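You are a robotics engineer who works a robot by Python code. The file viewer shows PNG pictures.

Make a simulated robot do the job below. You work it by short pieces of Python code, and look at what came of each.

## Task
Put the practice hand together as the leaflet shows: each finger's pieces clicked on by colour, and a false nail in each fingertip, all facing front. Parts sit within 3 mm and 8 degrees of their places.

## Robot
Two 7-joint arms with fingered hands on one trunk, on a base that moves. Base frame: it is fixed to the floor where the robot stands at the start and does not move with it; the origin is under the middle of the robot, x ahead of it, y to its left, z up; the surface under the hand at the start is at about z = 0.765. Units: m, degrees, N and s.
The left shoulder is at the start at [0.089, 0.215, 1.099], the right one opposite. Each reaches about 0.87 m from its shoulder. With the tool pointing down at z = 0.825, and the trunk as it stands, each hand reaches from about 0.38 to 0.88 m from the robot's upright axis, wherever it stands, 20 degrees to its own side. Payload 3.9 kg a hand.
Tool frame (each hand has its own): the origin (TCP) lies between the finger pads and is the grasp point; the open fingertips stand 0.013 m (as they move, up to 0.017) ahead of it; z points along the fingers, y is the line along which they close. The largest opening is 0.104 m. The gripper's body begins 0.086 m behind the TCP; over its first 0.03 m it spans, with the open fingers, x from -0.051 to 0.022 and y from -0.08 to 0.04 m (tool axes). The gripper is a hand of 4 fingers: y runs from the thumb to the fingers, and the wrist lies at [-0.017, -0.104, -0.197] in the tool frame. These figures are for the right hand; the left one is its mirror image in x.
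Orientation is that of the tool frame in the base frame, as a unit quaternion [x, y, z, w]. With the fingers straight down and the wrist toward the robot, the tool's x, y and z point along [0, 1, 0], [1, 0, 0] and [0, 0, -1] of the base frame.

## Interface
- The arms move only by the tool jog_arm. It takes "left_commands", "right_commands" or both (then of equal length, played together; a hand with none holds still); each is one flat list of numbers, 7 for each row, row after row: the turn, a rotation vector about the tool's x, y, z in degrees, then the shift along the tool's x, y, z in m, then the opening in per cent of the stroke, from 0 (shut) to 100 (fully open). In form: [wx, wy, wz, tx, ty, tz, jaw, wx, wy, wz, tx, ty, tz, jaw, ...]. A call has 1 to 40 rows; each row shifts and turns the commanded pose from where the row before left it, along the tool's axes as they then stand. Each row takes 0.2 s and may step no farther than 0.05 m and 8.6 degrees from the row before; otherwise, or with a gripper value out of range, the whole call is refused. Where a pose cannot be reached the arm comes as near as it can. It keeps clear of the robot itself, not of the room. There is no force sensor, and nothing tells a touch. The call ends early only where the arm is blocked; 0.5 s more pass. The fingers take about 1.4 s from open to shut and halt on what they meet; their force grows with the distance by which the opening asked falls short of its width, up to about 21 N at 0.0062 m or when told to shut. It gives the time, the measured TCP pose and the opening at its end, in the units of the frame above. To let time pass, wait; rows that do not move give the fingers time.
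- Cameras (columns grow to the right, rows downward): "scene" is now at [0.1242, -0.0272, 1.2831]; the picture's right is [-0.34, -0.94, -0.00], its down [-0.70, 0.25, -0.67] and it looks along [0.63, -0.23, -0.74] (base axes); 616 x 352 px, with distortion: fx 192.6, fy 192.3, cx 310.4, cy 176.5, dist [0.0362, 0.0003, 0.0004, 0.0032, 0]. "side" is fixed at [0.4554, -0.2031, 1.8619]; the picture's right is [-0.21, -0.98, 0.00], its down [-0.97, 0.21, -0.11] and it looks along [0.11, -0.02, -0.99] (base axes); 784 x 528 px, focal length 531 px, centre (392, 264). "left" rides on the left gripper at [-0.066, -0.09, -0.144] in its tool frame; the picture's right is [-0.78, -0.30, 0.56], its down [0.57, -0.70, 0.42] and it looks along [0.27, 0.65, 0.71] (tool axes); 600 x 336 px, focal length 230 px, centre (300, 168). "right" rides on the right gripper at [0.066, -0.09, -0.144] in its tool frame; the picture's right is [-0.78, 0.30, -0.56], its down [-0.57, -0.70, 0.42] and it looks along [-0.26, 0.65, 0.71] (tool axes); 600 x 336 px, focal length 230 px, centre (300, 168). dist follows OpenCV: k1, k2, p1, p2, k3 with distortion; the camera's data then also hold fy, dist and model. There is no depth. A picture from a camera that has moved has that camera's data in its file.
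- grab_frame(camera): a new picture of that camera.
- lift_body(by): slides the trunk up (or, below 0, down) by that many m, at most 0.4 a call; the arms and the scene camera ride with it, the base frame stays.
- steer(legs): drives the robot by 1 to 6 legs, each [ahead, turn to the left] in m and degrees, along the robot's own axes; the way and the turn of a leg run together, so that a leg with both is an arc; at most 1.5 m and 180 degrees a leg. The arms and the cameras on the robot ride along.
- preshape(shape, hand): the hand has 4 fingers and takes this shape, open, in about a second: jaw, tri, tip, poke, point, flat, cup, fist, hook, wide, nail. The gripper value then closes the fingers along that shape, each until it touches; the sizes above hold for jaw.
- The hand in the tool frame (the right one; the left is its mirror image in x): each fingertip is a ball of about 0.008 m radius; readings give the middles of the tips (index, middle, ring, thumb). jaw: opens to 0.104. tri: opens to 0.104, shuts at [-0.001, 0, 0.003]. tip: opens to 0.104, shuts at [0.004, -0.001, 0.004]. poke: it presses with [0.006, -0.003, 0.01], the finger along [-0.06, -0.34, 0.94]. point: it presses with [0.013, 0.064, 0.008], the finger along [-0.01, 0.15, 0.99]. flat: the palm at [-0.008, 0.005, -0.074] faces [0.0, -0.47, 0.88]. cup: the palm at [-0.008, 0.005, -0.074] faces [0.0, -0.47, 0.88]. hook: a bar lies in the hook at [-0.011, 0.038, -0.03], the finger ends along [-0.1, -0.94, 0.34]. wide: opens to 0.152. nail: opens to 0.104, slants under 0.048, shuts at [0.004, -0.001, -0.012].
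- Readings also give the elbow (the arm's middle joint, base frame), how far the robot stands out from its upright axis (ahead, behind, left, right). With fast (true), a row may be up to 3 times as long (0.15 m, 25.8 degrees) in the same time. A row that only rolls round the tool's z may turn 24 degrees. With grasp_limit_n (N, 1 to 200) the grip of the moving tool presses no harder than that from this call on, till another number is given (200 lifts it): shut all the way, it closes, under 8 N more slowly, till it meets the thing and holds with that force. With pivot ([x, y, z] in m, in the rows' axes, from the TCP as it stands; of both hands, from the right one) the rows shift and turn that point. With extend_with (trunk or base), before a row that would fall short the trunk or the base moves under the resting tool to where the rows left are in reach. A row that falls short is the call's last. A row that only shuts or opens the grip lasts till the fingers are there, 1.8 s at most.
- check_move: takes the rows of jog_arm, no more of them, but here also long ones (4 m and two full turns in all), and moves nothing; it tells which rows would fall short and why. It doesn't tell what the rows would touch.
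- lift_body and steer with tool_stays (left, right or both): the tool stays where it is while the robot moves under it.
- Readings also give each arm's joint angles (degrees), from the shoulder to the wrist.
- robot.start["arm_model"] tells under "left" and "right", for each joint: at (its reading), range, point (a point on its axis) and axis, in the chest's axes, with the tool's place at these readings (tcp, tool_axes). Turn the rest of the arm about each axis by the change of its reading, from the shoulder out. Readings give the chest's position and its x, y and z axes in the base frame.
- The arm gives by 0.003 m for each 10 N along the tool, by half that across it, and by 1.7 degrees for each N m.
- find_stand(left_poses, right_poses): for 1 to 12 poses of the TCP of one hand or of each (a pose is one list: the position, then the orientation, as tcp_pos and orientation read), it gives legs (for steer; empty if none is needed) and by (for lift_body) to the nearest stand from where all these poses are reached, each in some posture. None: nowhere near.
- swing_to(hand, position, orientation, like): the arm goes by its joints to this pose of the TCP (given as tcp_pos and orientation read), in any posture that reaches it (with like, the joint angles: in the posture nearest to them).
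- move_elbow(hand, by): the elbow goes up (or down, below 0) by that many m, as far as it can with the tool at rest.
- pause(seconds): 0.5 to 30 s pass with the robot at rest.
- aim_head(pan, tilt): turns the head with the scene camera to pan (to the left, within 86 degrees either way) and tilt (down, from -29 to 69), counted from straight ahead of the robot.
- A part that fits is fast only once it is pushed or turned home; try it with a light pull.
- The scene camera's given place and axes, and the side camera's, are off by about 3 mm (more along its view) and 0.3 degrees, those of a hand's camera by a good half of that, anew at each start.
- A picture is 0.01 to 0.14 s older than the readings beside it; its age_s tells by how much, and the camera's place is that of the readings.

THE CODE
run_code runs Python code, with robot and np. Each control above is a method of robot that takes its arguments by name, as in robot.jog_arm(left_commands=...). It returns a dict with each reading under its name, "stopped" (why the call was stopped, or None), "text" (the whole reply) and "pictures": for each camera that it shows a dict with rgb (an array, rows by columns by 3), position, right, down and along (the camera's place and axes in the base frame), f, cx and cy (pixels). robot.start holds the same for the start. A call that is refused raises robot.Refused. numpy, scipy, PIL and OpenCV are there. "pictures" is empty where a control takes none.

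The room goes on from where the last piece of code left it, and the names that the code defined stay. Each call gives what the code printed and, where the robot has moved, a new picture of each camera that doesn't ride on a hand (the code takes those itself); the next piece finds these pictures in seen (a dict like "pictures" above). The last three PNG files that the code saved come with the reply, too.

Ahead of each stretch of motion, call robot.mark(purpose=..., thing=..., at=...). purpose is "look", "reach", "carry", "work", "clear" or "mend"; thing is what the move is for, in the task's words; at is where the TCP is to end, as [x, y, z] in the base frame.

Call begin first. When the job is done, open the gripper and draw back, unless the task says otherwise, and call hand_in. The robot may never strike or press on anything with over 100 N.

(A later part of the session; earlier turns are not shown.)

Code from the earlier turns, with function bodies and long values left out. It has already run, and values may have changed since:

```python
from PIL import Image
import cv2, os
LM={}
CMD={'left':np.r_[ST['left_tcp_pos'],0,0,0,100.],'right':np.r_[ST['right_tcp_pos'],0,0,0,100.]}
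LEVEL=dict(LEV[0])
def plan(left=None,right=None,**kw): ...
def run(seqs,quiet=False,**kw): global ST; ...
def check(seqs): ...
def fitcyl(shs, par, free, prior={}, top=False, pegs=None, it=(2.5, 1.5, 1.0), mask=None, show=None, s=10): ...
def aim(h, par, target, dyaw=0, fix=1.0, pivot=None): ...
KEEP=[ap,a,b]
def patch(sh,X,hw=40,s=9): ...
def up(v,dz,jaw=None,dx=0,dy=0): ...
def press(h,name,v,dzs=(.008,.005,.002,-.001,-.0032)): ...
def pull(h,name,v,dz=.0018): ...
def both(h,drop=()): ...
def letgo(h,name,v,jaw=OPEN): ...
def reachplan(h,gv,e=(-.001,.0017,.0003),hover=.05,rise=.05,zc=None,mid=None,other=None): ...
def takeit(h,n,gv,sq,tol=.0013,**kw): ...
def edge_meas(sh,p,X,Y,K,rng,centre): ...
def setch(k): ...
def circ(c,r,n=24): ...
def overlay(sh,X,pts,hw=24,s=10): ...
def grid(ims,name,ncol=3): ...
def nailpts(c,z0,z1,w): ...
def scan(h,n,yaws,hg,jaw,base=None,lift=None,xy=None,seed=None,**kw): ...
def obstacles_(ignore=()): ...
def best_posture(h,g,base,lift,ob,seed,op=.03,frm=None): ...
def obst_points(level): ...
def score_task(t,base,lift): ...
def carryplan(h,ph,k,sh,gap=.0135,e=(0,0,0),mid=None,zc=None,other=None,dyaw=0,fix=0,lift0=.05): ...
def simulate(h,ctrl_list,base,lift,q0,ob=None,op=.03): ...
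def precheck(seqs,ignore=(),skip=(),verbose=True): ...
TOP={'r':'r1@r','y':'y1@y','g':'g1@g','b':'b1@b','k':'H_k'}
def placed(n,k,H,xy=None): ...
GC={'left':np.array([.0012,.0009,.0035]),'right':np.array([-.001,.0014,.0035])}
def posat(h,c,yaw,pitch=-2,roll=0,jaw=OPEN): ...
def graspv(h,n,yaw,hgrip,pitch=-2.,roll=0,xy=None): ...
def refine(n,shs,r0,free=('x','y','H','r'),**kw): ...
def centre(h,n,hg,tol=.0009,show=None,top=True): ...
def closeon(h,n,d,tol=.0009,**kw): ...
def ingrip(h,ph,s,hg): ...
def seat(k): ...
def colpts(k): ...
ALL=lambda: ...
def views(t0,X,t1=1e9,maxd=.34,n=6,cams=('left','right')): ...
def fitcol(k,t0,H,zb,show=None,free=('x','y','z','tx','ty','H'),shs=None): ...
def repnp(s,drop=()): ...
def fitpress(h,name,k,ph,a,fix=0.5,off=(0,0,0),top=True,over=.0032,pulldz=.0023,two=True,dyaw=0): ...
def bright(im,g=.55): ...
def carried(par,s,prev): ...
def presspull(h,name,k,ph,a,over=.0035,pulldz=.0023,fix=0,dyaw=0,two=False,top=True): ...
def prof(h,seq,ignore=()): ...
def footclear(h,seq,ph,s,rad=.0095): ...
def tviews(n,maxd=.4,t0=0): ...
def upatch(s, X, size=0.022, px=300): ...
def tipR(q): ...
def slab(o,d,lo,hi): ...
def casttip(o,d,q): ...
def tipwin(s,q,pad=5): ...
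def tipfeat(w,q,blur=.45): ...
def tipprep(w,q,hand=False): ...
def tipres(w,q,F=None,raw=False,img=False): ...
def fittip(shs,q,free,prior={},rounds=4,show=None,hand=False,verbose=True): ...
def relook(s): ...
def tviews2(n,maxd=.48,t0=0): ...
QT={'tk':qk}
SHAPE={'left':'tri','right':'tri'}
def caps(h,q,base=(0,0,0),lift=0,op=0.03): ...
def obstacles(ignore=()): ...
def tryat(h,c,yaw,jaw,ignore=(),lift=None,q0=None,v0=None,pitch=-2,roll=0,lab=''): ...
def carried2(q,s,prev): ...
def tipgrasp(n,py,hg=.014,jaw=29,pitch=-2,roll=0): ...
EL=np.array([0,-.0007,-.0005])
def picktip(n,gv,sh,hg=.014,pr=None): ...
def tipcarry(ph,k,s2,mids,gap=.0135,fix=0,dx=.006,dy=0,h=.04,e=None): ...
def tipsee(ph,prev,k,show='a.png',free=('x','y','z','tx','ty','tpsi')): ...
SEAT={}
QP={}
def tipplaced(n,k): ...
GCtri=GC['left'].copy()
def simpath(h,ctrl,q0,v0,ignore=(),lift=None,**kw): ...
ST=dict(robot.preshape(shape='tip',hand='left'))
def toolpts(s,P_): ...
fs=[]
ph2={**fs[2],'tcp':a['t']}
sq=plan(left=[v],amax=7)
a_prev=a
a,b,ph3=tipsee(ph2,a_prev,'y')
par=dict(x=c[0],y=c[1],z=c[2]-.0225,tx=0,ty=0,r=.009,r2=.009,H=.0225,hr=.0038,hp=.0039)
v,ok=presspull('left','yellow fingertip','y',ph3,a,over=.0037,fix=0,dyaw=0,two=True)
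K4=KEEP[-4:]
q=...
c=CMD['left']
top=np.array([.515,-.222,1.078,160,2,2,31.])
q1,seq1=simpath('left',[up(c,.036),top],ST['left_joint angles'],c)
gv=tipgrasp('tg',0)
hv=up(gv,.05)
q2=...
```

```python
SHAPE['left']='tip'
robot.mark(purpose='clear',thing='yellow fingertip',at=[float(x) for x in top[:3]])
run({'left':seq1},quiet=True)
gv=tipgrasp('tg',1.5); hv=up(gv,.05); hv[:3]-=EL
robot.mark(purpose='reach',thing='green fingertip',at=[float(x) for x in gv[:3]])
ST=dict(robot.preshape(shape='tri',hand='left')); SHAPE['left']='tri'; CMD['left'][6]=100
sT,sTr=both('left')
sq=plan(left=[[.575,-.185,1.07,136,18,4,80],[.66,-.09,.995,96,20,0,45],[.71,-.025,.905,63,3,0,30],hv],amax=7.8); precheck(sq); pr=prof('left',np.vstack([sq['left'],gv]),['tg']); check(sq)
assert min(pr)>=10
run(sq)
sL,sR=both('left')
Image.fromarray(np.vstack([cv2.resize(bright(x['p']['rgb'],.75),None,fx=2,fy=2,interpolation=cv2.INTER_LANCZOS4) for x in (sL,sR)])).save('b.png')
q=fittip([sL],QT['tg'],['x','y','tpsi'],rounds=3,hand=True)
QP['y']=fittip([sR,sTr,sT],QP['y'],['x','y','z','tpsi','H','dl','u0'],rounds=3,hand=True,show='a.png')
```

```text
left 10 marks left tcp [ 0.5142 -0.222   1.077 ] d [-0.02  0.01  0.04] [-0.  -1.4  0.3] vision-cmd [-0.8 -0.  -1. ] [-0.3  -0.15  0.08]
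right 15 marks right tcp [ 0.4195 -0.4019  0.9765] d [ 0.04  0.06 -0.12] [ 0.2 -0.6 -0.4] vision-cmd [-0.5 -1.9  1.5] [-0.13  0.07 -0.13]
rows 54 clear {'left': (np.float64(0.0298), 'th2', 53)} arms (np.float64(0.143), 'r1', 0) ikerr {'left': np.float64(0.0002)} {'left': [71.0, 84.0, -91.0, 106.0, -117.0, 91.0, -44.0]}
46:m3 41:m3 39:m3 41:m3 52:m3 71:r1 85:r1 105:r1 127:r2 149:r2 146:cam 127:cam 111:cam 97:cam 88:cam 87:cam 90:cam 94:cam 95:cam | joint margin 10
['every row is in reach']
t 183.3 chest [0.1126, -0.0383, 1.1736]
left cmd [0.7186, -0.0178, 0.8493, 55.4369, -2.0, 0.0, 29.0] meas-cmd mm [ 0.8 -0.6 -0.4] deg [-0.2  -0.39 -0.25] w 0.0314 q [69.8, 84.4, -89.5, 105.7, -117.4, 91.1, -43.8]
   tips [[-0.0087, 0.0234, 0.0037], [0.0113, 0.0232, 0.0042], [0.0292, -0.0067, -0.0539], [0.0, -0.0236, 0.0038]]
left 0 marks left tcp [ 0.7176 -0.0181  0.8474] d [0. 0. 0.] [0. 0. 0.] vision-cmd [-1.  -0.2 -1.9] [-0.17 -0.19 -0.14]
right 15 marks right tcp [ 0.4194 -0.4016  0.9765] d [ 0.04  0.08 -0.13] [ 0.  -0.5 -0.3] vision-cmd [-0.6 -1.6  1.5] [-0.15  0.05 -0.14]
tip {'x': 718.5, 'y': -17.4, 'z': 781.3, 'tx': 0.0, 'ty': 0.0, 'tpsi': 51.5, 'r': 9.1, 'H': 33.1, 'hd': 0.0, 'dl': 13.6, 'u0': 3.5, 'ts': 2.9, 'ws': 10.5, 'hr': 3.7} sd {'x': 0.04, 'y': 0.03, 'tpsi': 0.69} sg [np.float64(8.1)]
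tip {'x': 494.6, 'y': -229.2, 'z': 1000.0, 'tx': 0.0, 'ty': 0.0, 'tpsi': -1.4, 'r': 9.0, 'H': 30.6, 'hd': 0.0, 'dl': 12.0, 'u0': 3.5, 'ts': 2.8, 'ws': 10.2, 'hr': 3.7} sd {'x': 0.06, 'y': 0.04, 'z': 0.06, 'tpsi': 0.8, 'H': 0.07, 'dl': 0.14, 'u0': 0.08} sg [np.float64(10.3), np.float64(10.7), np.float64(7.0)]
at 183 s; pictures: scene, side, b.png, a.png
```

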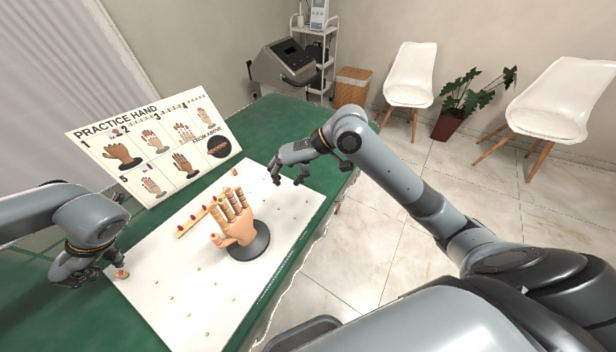

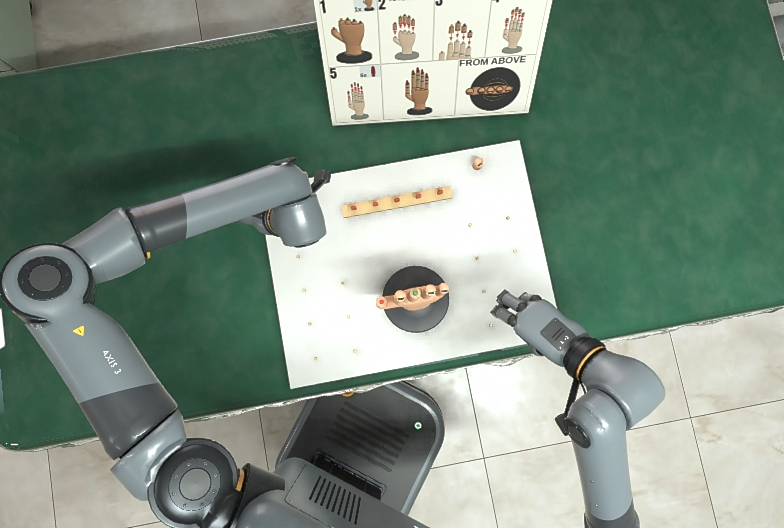

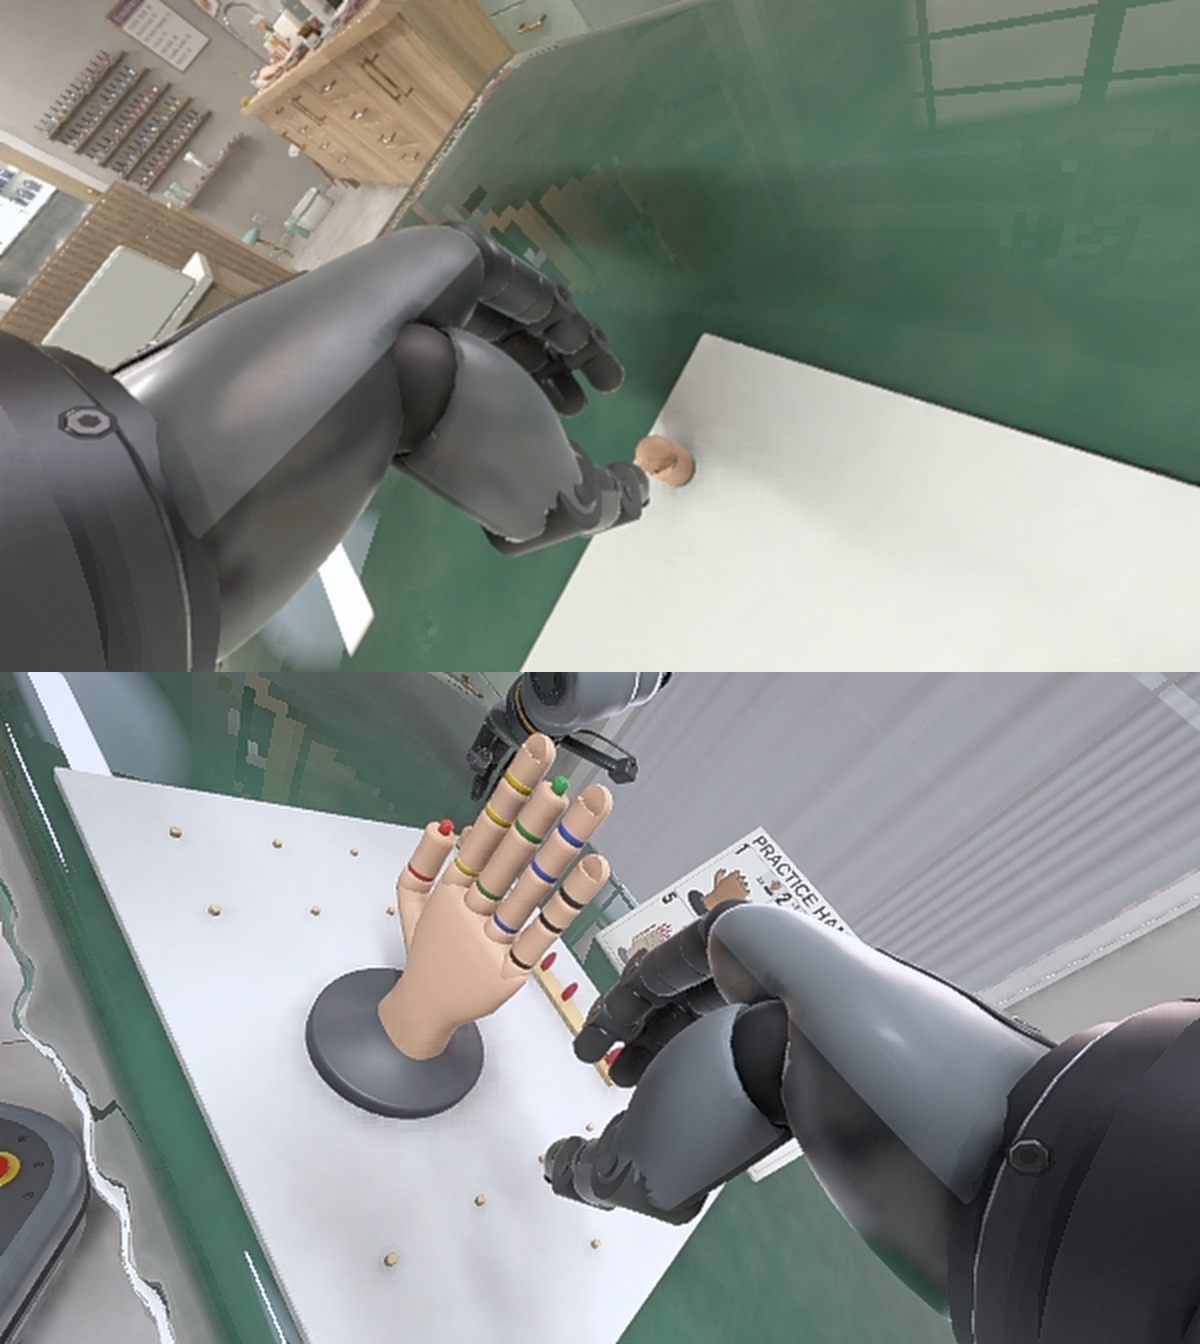

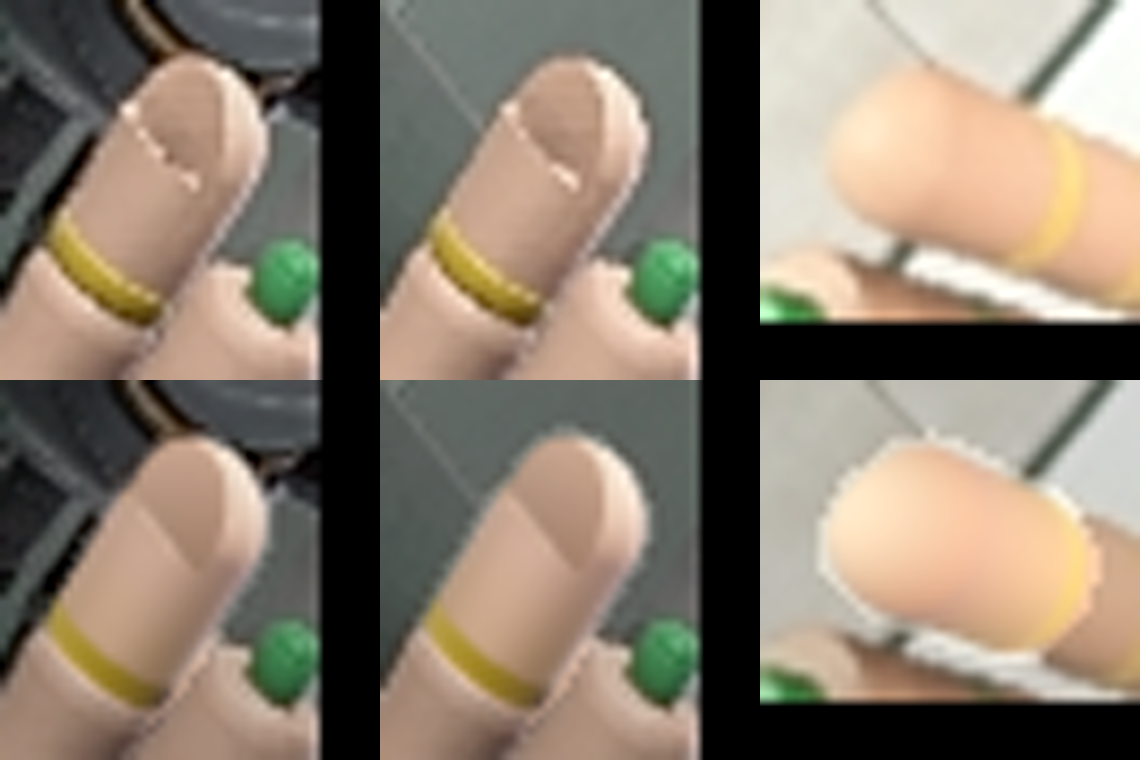

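```python
gv=tipgrasp('tg',1.5,hg=.0148)
s2,ph=picktip('tg',gv,{'t':CMD['left'][:3]+np.array([-.0007,0,-.0008])},hg=.0148)
```

```text
95:cam 95:cam 95:cam 95:cam 95:cam | joint margin 24
left 0 marks left tcp [ 0.7194 -0.0196  0.7998] d [0. 0. 0.] [0. 0. 0.] vision-cmd [ 0.1 -1.  -0.6] [-0.21 -0.26 -0.03]
tip {'x': 719.2, 'y': -18.0, 'z': 781.3, 'tx': 0.0, 'ty': 0.0, 'tpsi': 51.0, 'r': 9.1, 'H': 33.1, 'hd': 0.0, 'dl': 13.6, 'u0': 3.5, 'ts': 2.9, 'ws': 10.5, 'hr': 3.7} sd {'x': 0.03, 'y': 0.04, 'tpsi': 0.46} sg [np.float64(6.0)]
piece - grip centre mm [ 0.2  0.  -0.2]
t 186.3 chest [0.1135, -0.0384, 1.1743]
left cmd [0.7193, -0.0185, 0.8004, 55.4369, -2.0, 0.0, 0.0] meas-cmd mm [1.3 0.3 0.3] deg [-0.31 -0.36 -0.11] w 0.01 q [66.9, 79.1, -92.6, 100.8, -119.8, 86.8, -40.8]
   tips [[-0.0078, 0.0114, 0.0039], [0.0106, 0.0102, 0.0031], [0.0299, -0.0073, -0.0589], [0.0003, -0.0137, 0.0024]]
left 0 marks left tcp [ 0.7194 -0.0194  0.8001] d [0. 0. 0.] [0. 0. 0.] vision-cmd [ 0.2 -0.9 -0.2] [-0.24 -0.26 -0.04]
tip {'x': 718.3, 'y': -17.9, 'z': 781.3, 'tx': 0.4, 'ty': -0.1, 'tpsi': 54.7, 'r': 9.1, 'H': 33.1, 'hd': 0.0, 'dl': 13.6, 'u0': 3.5, 'ts': 2.9, 'ws': 10.5, 'hr': 3.7} sd {'x': 0.1, 'y': 0.15, 'z': 0.16, 'tx': 0.27, 'ty': 0.25, 'tpsi': 0.5} sg [np.float64(5.8)]
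in tool [1.8 0.3 4.1]
at 186 s; pictures: scene, side, a.png
```

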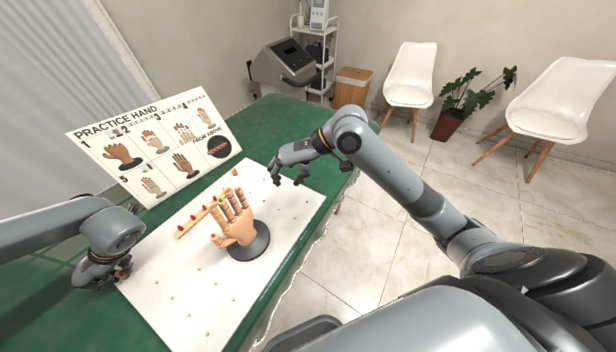

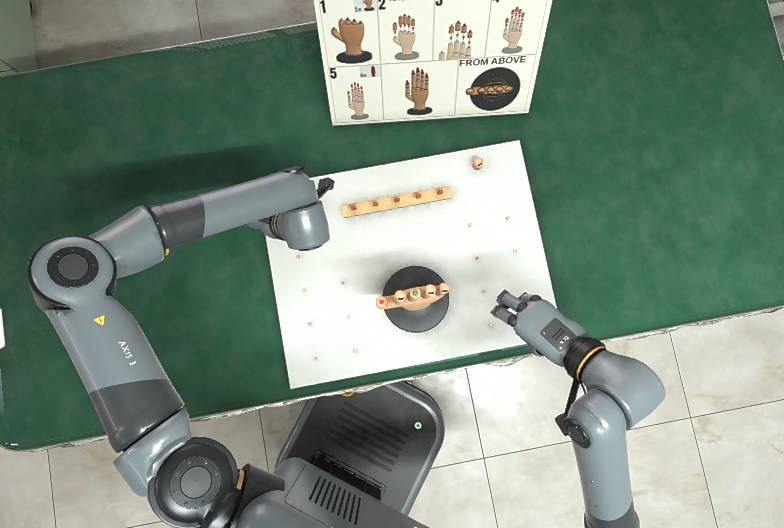

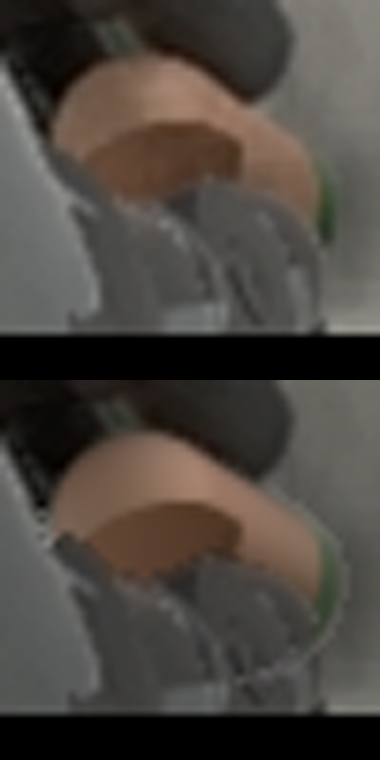

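```python
LM[TOP['g']][2]+=.0006
sq,v,pr,ar=tipcarry(ph,'g',s2,[(.70,-.05,.93,.25),(.62,-.16,1.05,.65),(.54,-.24,1.09,.92)],dx=.006,dy=0,h=.033,e=np.array([-.0006,.0001,.0004]))
assert pr>=1 and ar>.025
robot.mark(purpose='carry',thing='green fingertip',at=[float(x) for x in v[:3]])
run(sq)
a,b,ph2=tipsee(ph,s2,'g')
Image.fromarray(bright(np.hstack([patch(x,seat('g')+[0,0,.015],40,9) for x in (a,b)]),.75)).save('b.png')
```

```text
rows 45 clear {'left': (np.float64(0.0064), 'i3', 44)} arms (np.float64(0.095), 'cam', 44) ikerr {'left': np.float64(0.0002)} {'left': [99.0, 56.0, -75.0, 121.0, -105.0, 107.0, -60.0]}
95:cam 95:cam 100:cam 113:cam 128:wrist 127:wrist 130:j7 120:thb 99:th1 77:th1 59:th2 48:th2 30:th2 11:i3 6:i3 1:i3 | joint margin 6
foot clearance [149, 148, 146, 144, 145, 149, 160, 154, 122, 89, 61, 43, 21, 7, 5]
['every row is in reach']
t 189.8 chest [0.1118, -0.039, 1.1725]
left cmd [0.4935, -0.2551, 1.048, -0.7105, -2.0, -0.0, 0.0] meas-cmd mm [ 0.4  0.4 -1.2] deg [-0.15 -0.11 -0.1 ] w 0.0085 q [105.2, 57.8, -82.0, 121.8, -101.9, 102.5, -59.3]
   tips [[-0.0078, 0.0097, 0.0046], [0.0111, 0.011, 0.0041], [0.03, -0.0053, -0.0635], [0.0003, -0.0137, 0.0024]]
left 13 marks left tcp [ 0.4925 -0.2543  1.0465] d [ 0.02 -0.02 -0.03] [-0.9  0.5  1.1] vision-cmd [-1.   0.8 -1.5] [-0.14 -0.05 -0.12]
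right 15 marks right tcp [ 0.4192 -0.4015  0.977 ] d [ 0.04  0.01 -0.03] [-0.   0.7  0.7] vision-cmd [-0.8 -1.5  2. ] [-0.23  0.08 -0.17]
pred [ 493.1 -252.4 1027.6    0.3   -0.5   -1.5]
tip {'x': 492.5, 'y': -251.6, 'z': 1027.0, 'tx': 1.4, 'ty': 0.9, 'tpsi': -0.2, 'r': 9.1, 'H': 33.1, 'hd': 0.0, 'dl': 13.6, 'u0': 3.5, 'ts': 2.9, 'ws': 10.5, 'hr': 3.7} sd {'x': 0.09, 'y': 0.06, 'z': 0.07, 'tx': 0.21, 'ty': 0.26, 'tpsi': 0.54} sg [np.float64(7.7), np.float64(11.6)]
in tool [ 2.4 -0.   5.5]
seat [ 493.5 -253.2 1016. ]
at 190 s; pictures: scene, side, a.png, b.png
```

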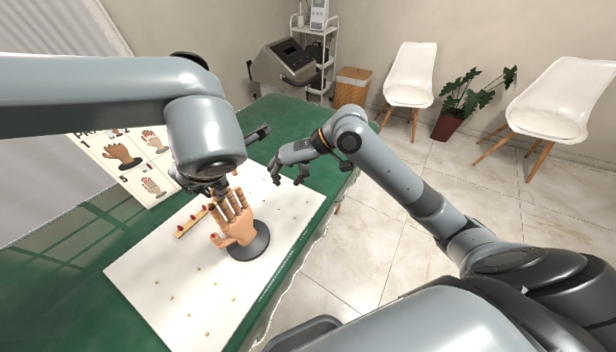

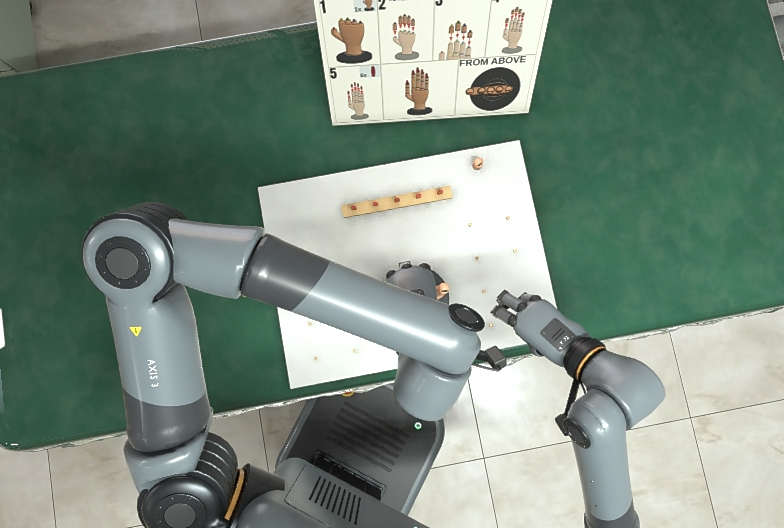

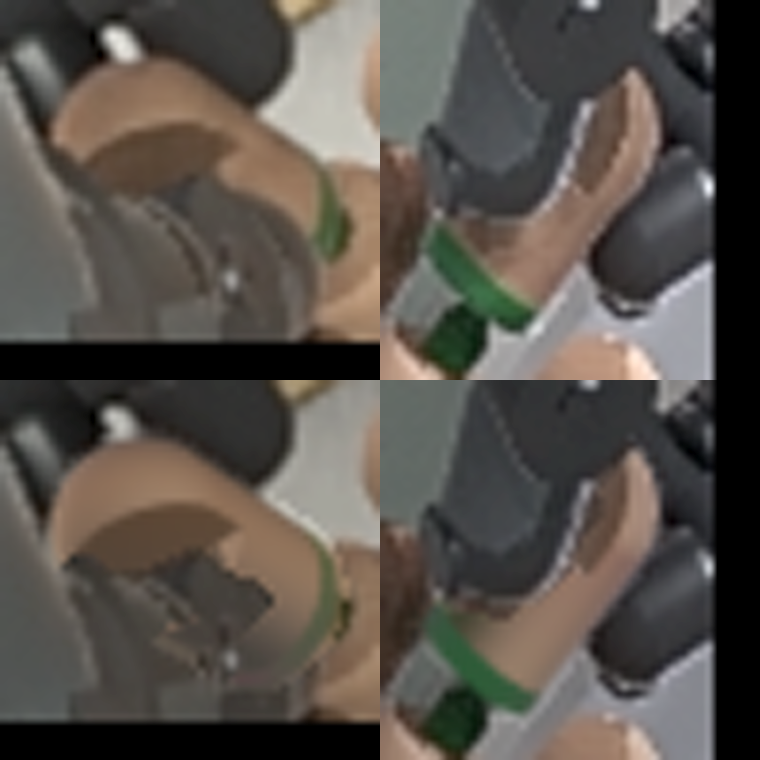

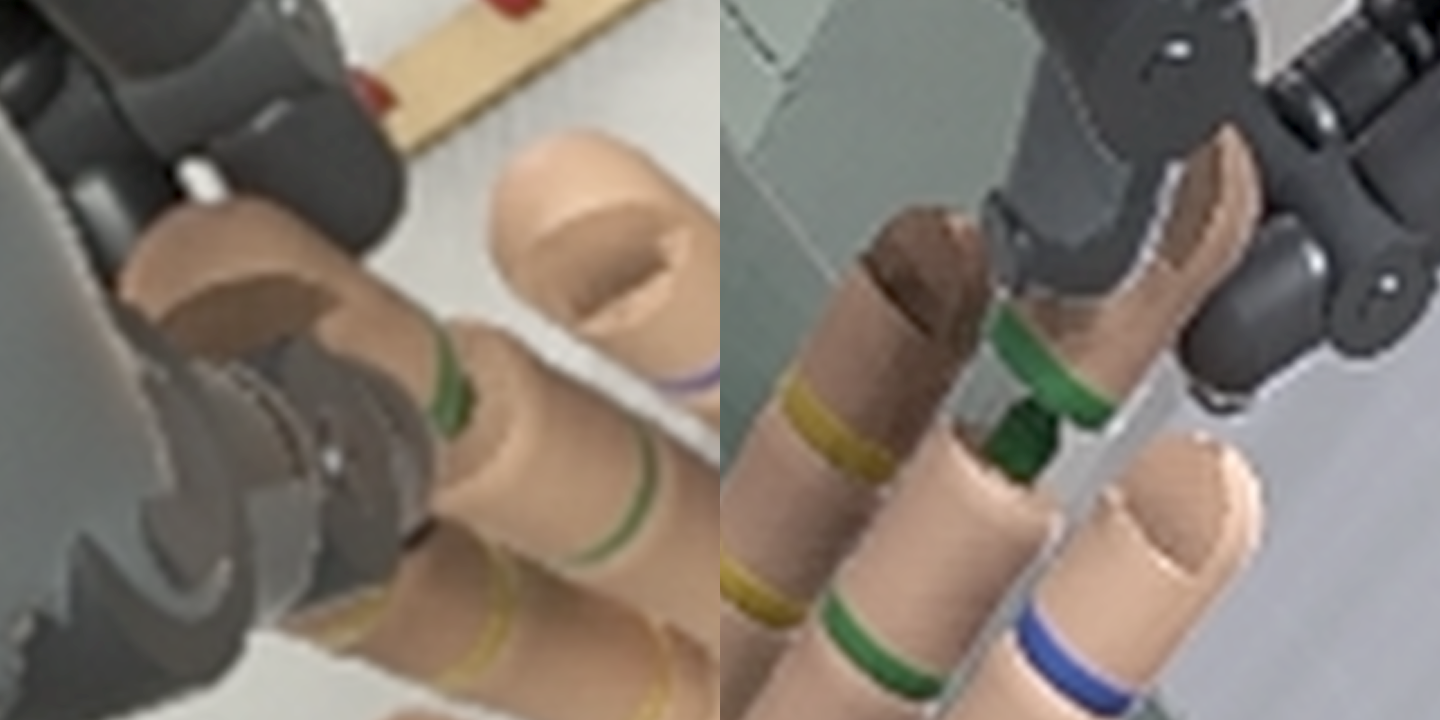

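```python
aG,bG=a,b
v,ok=presspull('left','green fingertip','g',ph2,a,over=.0033,fix=.4,dyaw=0,two=True)
K4=KEEP[-4:]
q=carried2(ph2,K4[0],a); q.pop('tcp'); q.update(x=seat('g')[0],y=seat('g')[1],z=seat('g')[2]+.0005,tx=0,ty=0)
if ok:
    q=fittip(K4[:2],q,['x','y','z','tpsi'],rounds=3,hand=True)
    q=fittip(K4[2:],q,['x','y','z','tpsi'],rounds=3,hand=True)
QP['b']=fittip([aG,bG,sR],QP['b'],['x','y','z','tpsi','H','dl','u0','ts','ws'],rounds=3,show='b.png')
```

```text
left 13 marks left tcp [ 0.4938 -0.256   1.0361] d [0.   0.02 0.02] [-0.8  0.3  0.6] vision-cmd [-0.5  0.6  2.4] [-0.03  0.03 -0.11]
foot by the hand [ 493.9 -253.4 1016.5] seat [ 493.5 -253.2 1016. ] arm gave 3.8
right 14 marks right tcp [ 0.4192 -0.4014  0.9769] d [0.07 0.02 0.03] [ 0.3 -0.7 -0. ] vision-cmd [-0.8 -1.4  1.9] [-0.19  0.06 -0.15]
left 13 marks left tcp [ 0.4945 -0.2567  1.0404] d [-0.04  0.05 -0.05] [-0.2  0.5  0.8] vision-cmd [ 0.2 -0.2  0.3] [-0.05  0.07 -0.09]
under the pull mm: hand rose 4.38 arm held back -1.78
right 15 marks right tcp [ 0.4192 -0.4016  0.9771] d [0.07 0.03 0.01] [ 0.2 -0.9 -0.1] vision-cmd [-0.8 -1.6  2.1] [-0.18  0.05 -0.14]
NOT OK
tip {'x': 493.5, 'y': -277.0, 'z': 1006.4, 'tx': 0.0, 'ty': 0.0, 'tpsi': -2.4, 'r': 8.8, 'H': 31.1, 'hd': 0.0, 'dl': 11.8, 'u0': 3.3, 'ts': 3.0, 'ws': 10.3, 'hr': 3.7} sd {'x': 0.04, 'y': 0.02, 'z': 0.04, 'tpsi': 0.44, 'H': 0.05, 'dl': 0.07, 'u0': 0.06, 'ts': 0.08, 'ws': 0.13} sg [np.float64(6.9), np.float64(9.7), np.float64(8.9)]
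at 192 s; pictures: scene, side, a.png, b.png
```

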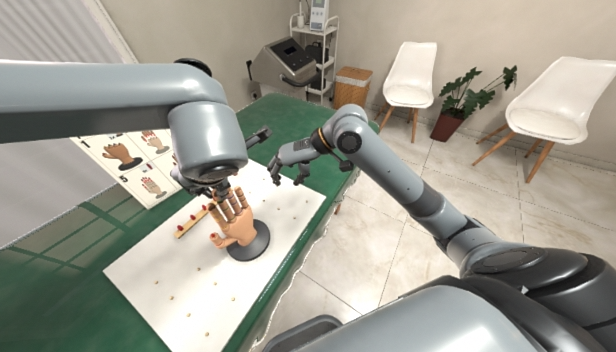

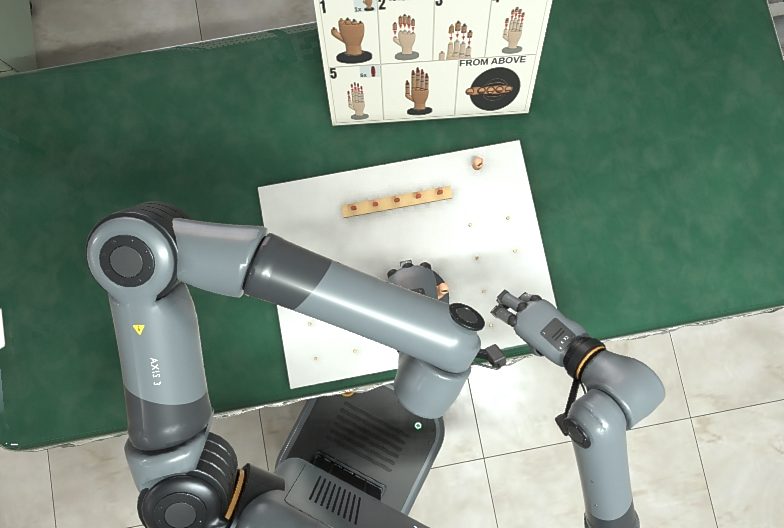

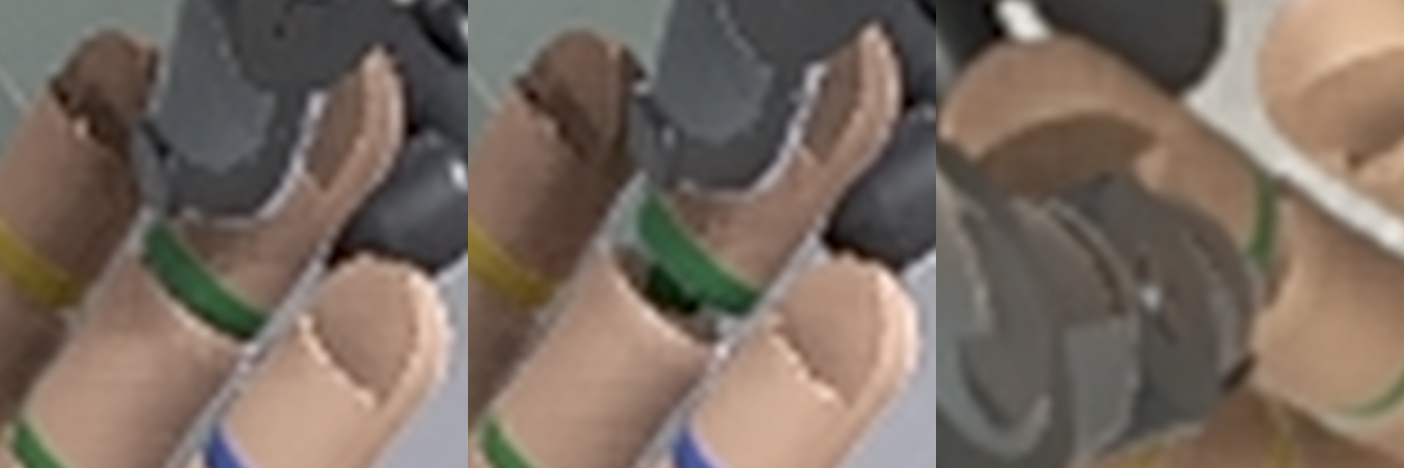

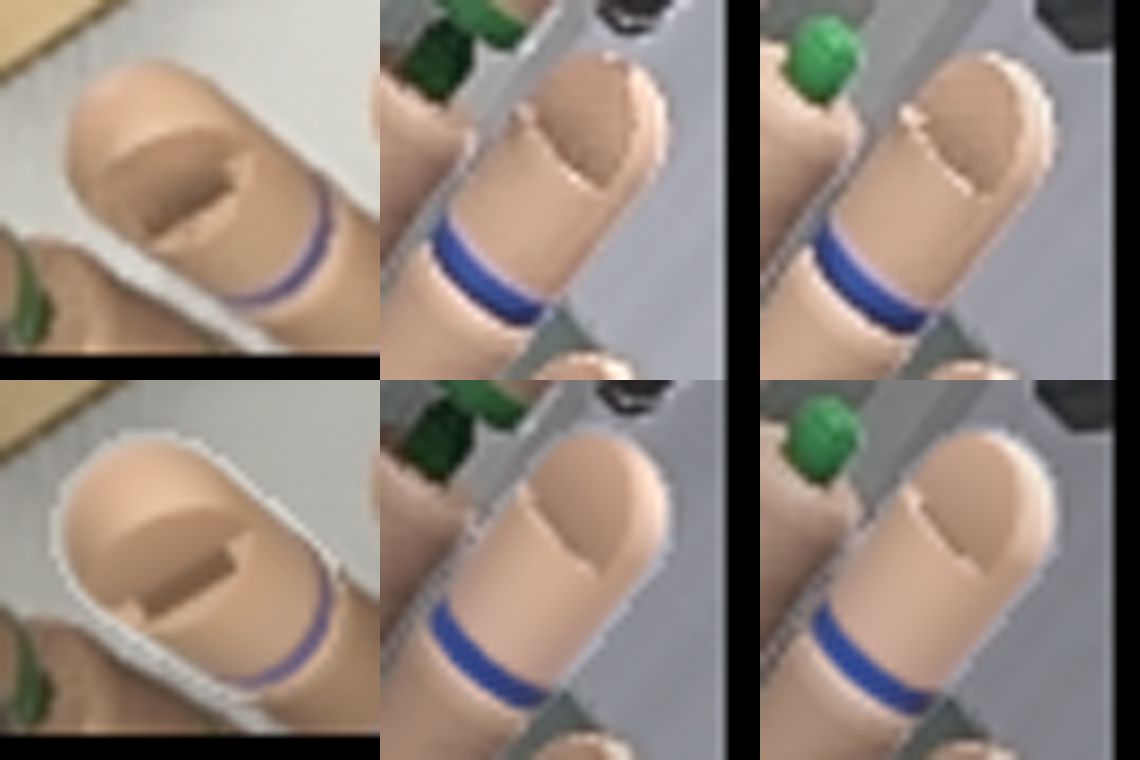

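```python
q=carried2(ph2,K4[0],aG); q.pop('tcp')
qa=fittip(K4[:2],q,['x','y','z','tx','ty','tpsi'],rounds=4,hand=True,show='a.png')
q=carried2(ph2,K4[2],aG); q.pop('tcp')
qb=fittip(K4[2:],q,['x','y','z','tx','ty','tpsi'],rounds=4,hand=True,show='b.png'); qb['tcp']=K4[2]['t']
ingrip('left',qa,K4[0],.014); ingrip('left',qb,K4[2],.014)
for k_ in (aG,K4[0],K4[2]): print(k_['st']['left_fingertips'],k_['cmd']['left'].round(4),k_['t'].round(4),k_['st']['left_tcp_pos'],k_['st']['chest position'])
setch('g'); c=seat('g'); par=dict(x=c[0],y=c[1],z=c[2]-.029,tx=0,ty=0,r=.009,r2=.009,H=.029,hr=.0038,hp=.0039); qq=fitcyl([aG,bG],par,['x','y','z','H'],top=True,it=(1.5,1,1))
Image.fromarray(bright(np.hstack([patch(x,seat('g')+[0,0,.012],30,12) for x in (K4[0],K4[1])]),.7)).save('c.png')
```

```text
tip {'x': 494.4, 'y': -253.1, 'z': 1016.3, 'tx': 1.1, 'ty': 0.2, 'tpsi': -1.5, 'r': 9.1, 'H': 33.1, 'hd': 0.0, 'dl': 13.6, 'u0': 3.5, 'ts': 2.9, 'ws': 10.5, 'hr': 3.7} sd {'x': 0.07, 'y': 0.05, 'z': 0.07, 'tx': 0.21, 'ty': 0.23, 'tpsi': 0.58} sg [np.float64(8.2), np.float64(13.7)]
tip {'x': 494.7, 'y': -253.9, 'z': 1020.6, 'tx': 0.8, 'ty': 1.0, 'tpsi': -0.7, 'r': 9.1, 'H': 33.1, 'hd': 0.0, 'dl': 13.6, 'u0': 3.5, 'ts': 2.9, 'ws': 10.5, 'hr': 3.7} sd {'x': 0.08, 'y': 0.06, 'z': 0.07, 'tx': 0.22, 'ty': 0.27, 'tpsi': 0.62} sg [np.float64(8.1), np.float64(9.3)]
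in tool [2.6 0.3 5.8]
in tool [2.6 0.1 5.9]
[[-0.0078, 0.0097, 0.0046], [0.0111, 0.011, 0.0041], [0.03, -0.0053, -0.0635], [0.0003, -0.0137, 0.0024]] [ 0.4935 -0.2551  1.048  -0.7105 -2.     -0.      0.    ] [ 0.4925 -0.2543  1.0465] [0.4939, -0.2547, 1.0468] [0.1118, -0.039, 1.1725]
[[-0.0078, 0.0097, 0.0046], [0.0107, 0.011, 0.0028], [0.03, -0.0053, -0.0635], [0.0003, -0.0137, 0.0024]] [ 0.4944 -0.2565  1.0337 -0.7122 -2.3582 -0.5429  0.    ] [ 0.4938 -0.256   1.0361] [0.4949, -0.256, 1.0362] [0.1121, -0.0387, 1.1719]
[[-0.0078, 0.0097, 0.0046], [0.0107, 0.011, 0.0028], [0.03, -0.0053, -0.0635], [0.0003, -0.0137, 0.0024]] [ 0.4944 -0.2565  1.0401 -0.7122 -2.3582 -0.5429  0.    ] [ 0.4945 -0.2567  1.0404] [0.4964, -0.2566, 1.0403] [0.1122, -0.0391, 1.1719]
fit {'x': 493.35, 'y': -253.17, 'z': 987.49, 'tx': 0.0, 'ty': 0.0, 'r': 9.0, 'r2': 9.0, 'H': 28.37, 'hr': 3.8, 'hp': 3.9} sd {'x': 0.11, 'y': 0.09, 'z': 0.13, 'H': 0.15} n [62, 69]
at 192 s; pictures: a.png, b.png, c.png
```

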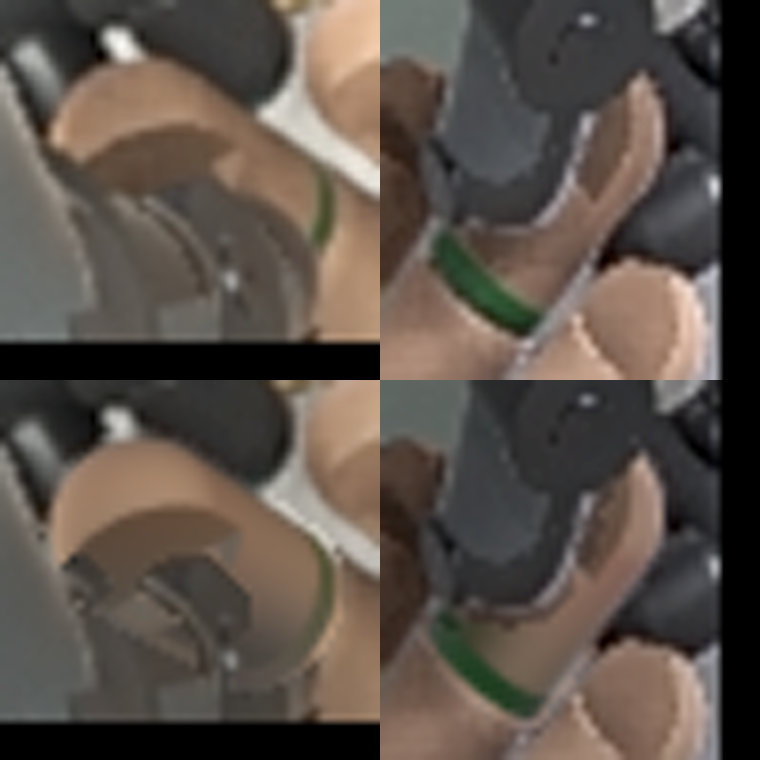

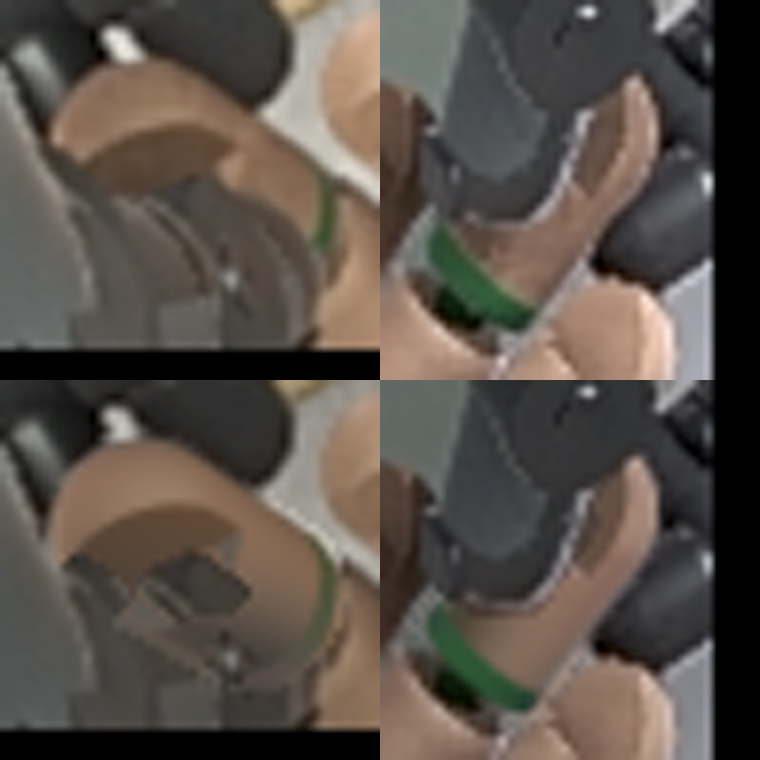

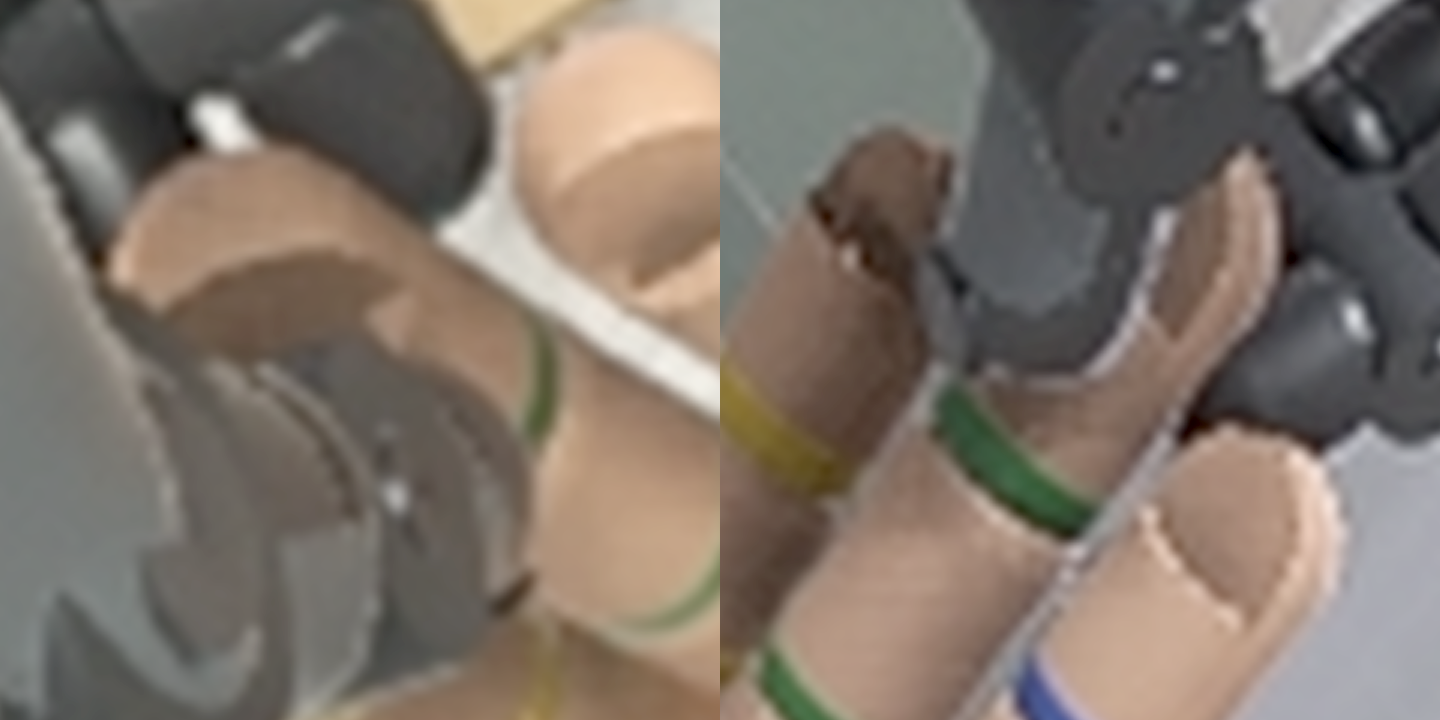

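```python
LM[TOP['g']][:2]=[.4934,-.2532]
v=aim('left',qb,seat('g')+[0,0,.0115],fix=.5)
robot.mark(purpose='work',thing='green fingertip: lift clear to press again',at=[float(x) for x in v[:3]])
w=up(CMD['left'],.004); run({'left':np.array([(w+v)/2,v])},quiet=True)
a,b,ph3=tipsee(qb,K4[2],'g')
```

```text
left 13 marks left tcp [ 0.4925 -0.255   1.0461] d [-0.05  0.05 -0.01] [-1.3  0.7 -0. ] vision-cmd [-0.4  0.6 -1. ] [-0.09 -0.27 -0.11]
right 15 marks right tcp [ 0.4193 -0.4016  0.9767] d [0.08 0.02 0.01] [ 0.2 -0.9 -0.1] vision-cmd [-0.7 -1.6  1.7] [-0.17  0.07 -0.15]
pred [ 493.  -252.4 1026.2    0.4    0.2   -0.7]
tip {'x': 492.9, 'y': -252.5, 'z': 1026.1, 'tx': 0.4, 'ty': 0.2, 'tpsi': -0.7, 'r': 9.1, 'H': 33.1, 'hd': 0.0, 'dl': 13.6, 'u0': 3.5, 'ts': 2.9, 'ws': 10.5, 'hr': 3.7} sd {'x': 0.09, 'y': 0.06, 'z': 0.07, 'tx': 0.21, 'ty': 0.26, 'tpsi': 0.56} sg [np.float64(9.6), np.float64(12.3)]
in tool [2.6 0.1 5.9]
seat [ 493.4 -253.2 1016. ]
at 193 s; pictures: scene, side, a.png
```

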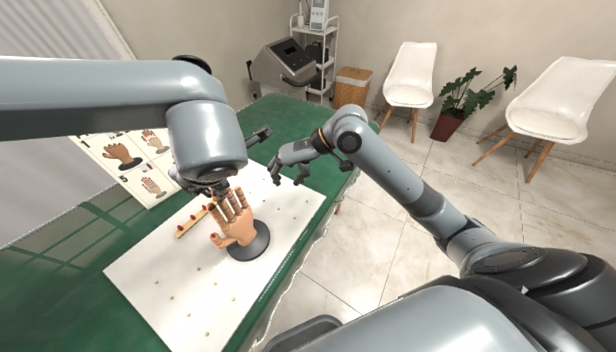

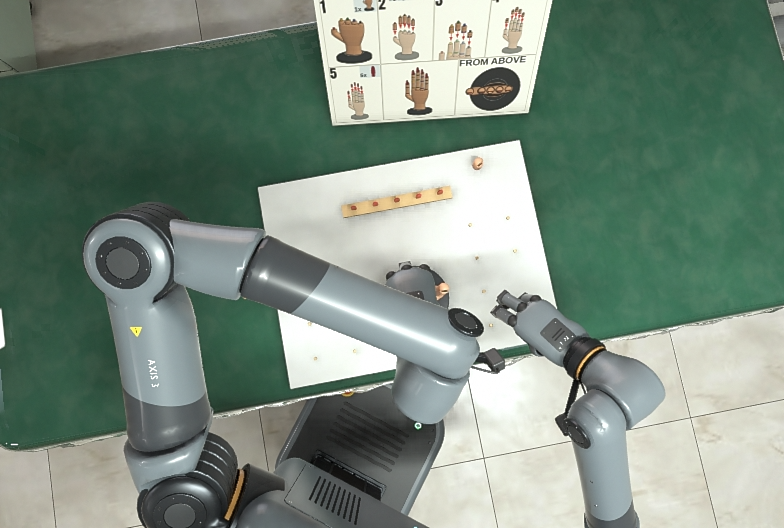

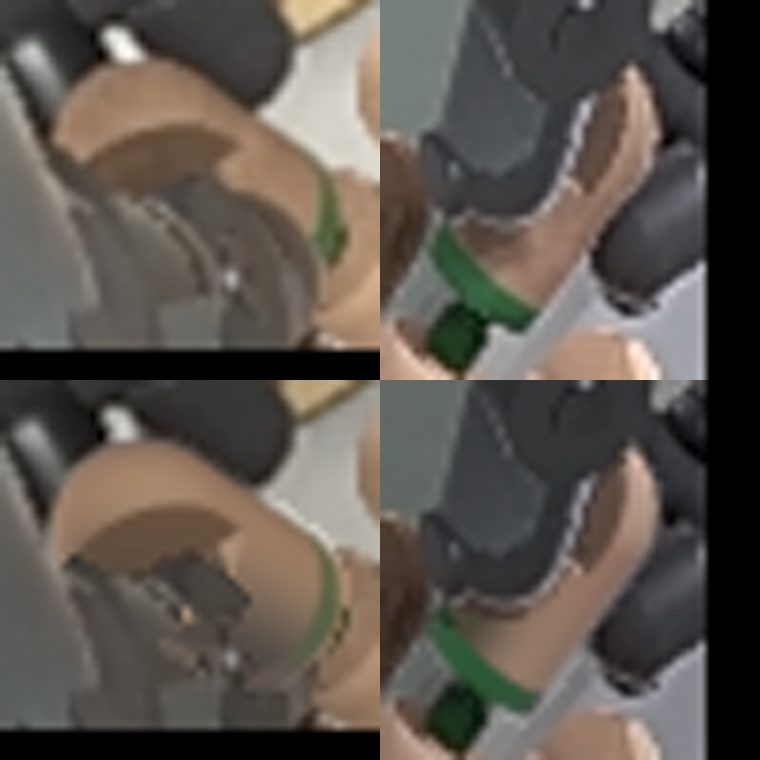

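```python
aG2=a
ph4={**ph3,'x':.4935,'y':-.2528}
v,ok=presspull('left','green fingertip','g',ph4,a,over=.005,fix=0,dyaw=0,two=True,pulldz=.002)
K4=KEEP[-4:]
q=carried2(ph3,K4[0],a); q.pop('tcp')
qa=fittip(K4[:2],q,['x','y','z','tpsi'],rounds=3,hand=True)
q=carried2(ph3,K4[2],a); q.pop('tcp')
qb=fittip(K4[2:],q,['x','y','z','tpsi'],rounds=3,hand=True)
```

```text
left 13 marks left tcp [ 0.4917 -0.2567  1.0415] d [-0.04  0.02  0.06] [ 0.1 -0.1 -0.3] vision-cmd [-1.2 -0.7  9.5] [-0.56 -0.85 -0.02]
foot by the hand [ 492.8 -254.7 1021.5] seat [ 493.4 -253.2 1016. ] arm gave 10.5
right 14 marks right tcp [ 0.4181 -0.4007  0.9771] d [-0.01  0.06  0.01] [-0.1 -0.3  0.3] vision-cmd [-1.9 -0.7  2.1] [-0.22 -0.03 -0.14]
NOT OK
tip {'x': 492.9, 'y': -252.5, 'z': 1026.2, 'tx': 0.4, 'ty': 0.2, 'tpsi': -0.6, 'r': 9.1, 'H': 33.1, 'hd': 0.0, 'dl': 13.6, 'u0': 3.5, 'ts': 2.9, 'ws': 10.5, 'hr': 3.7} sd {'x': 0.06, 'y': 0.04, 'z': 0.06, 'tpsi': 0.53} sg [np.float64(9.5), np.float64(12.2)]
tip {'x': 491.0, 'y': -255.1, 'z': 1023.2, 'tx': -0.1, 'ty': -0.4, 'tpsi': 3.4, 'r': 9.1, 'H': 33.1, 'hd': 0.0, 'dl': 13.6, 'u0': 3.5, 'ts': 2.9, 'ws': 10.5, 'hr': 3.7} sd {'x': 0.09, 'y': 0.06, 'z': 0.09, 'tpsi': 0.66} sg [np.float64(9.5), np.float64(11.8)]
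at 194 s; pictures: scene, side, a.png
```

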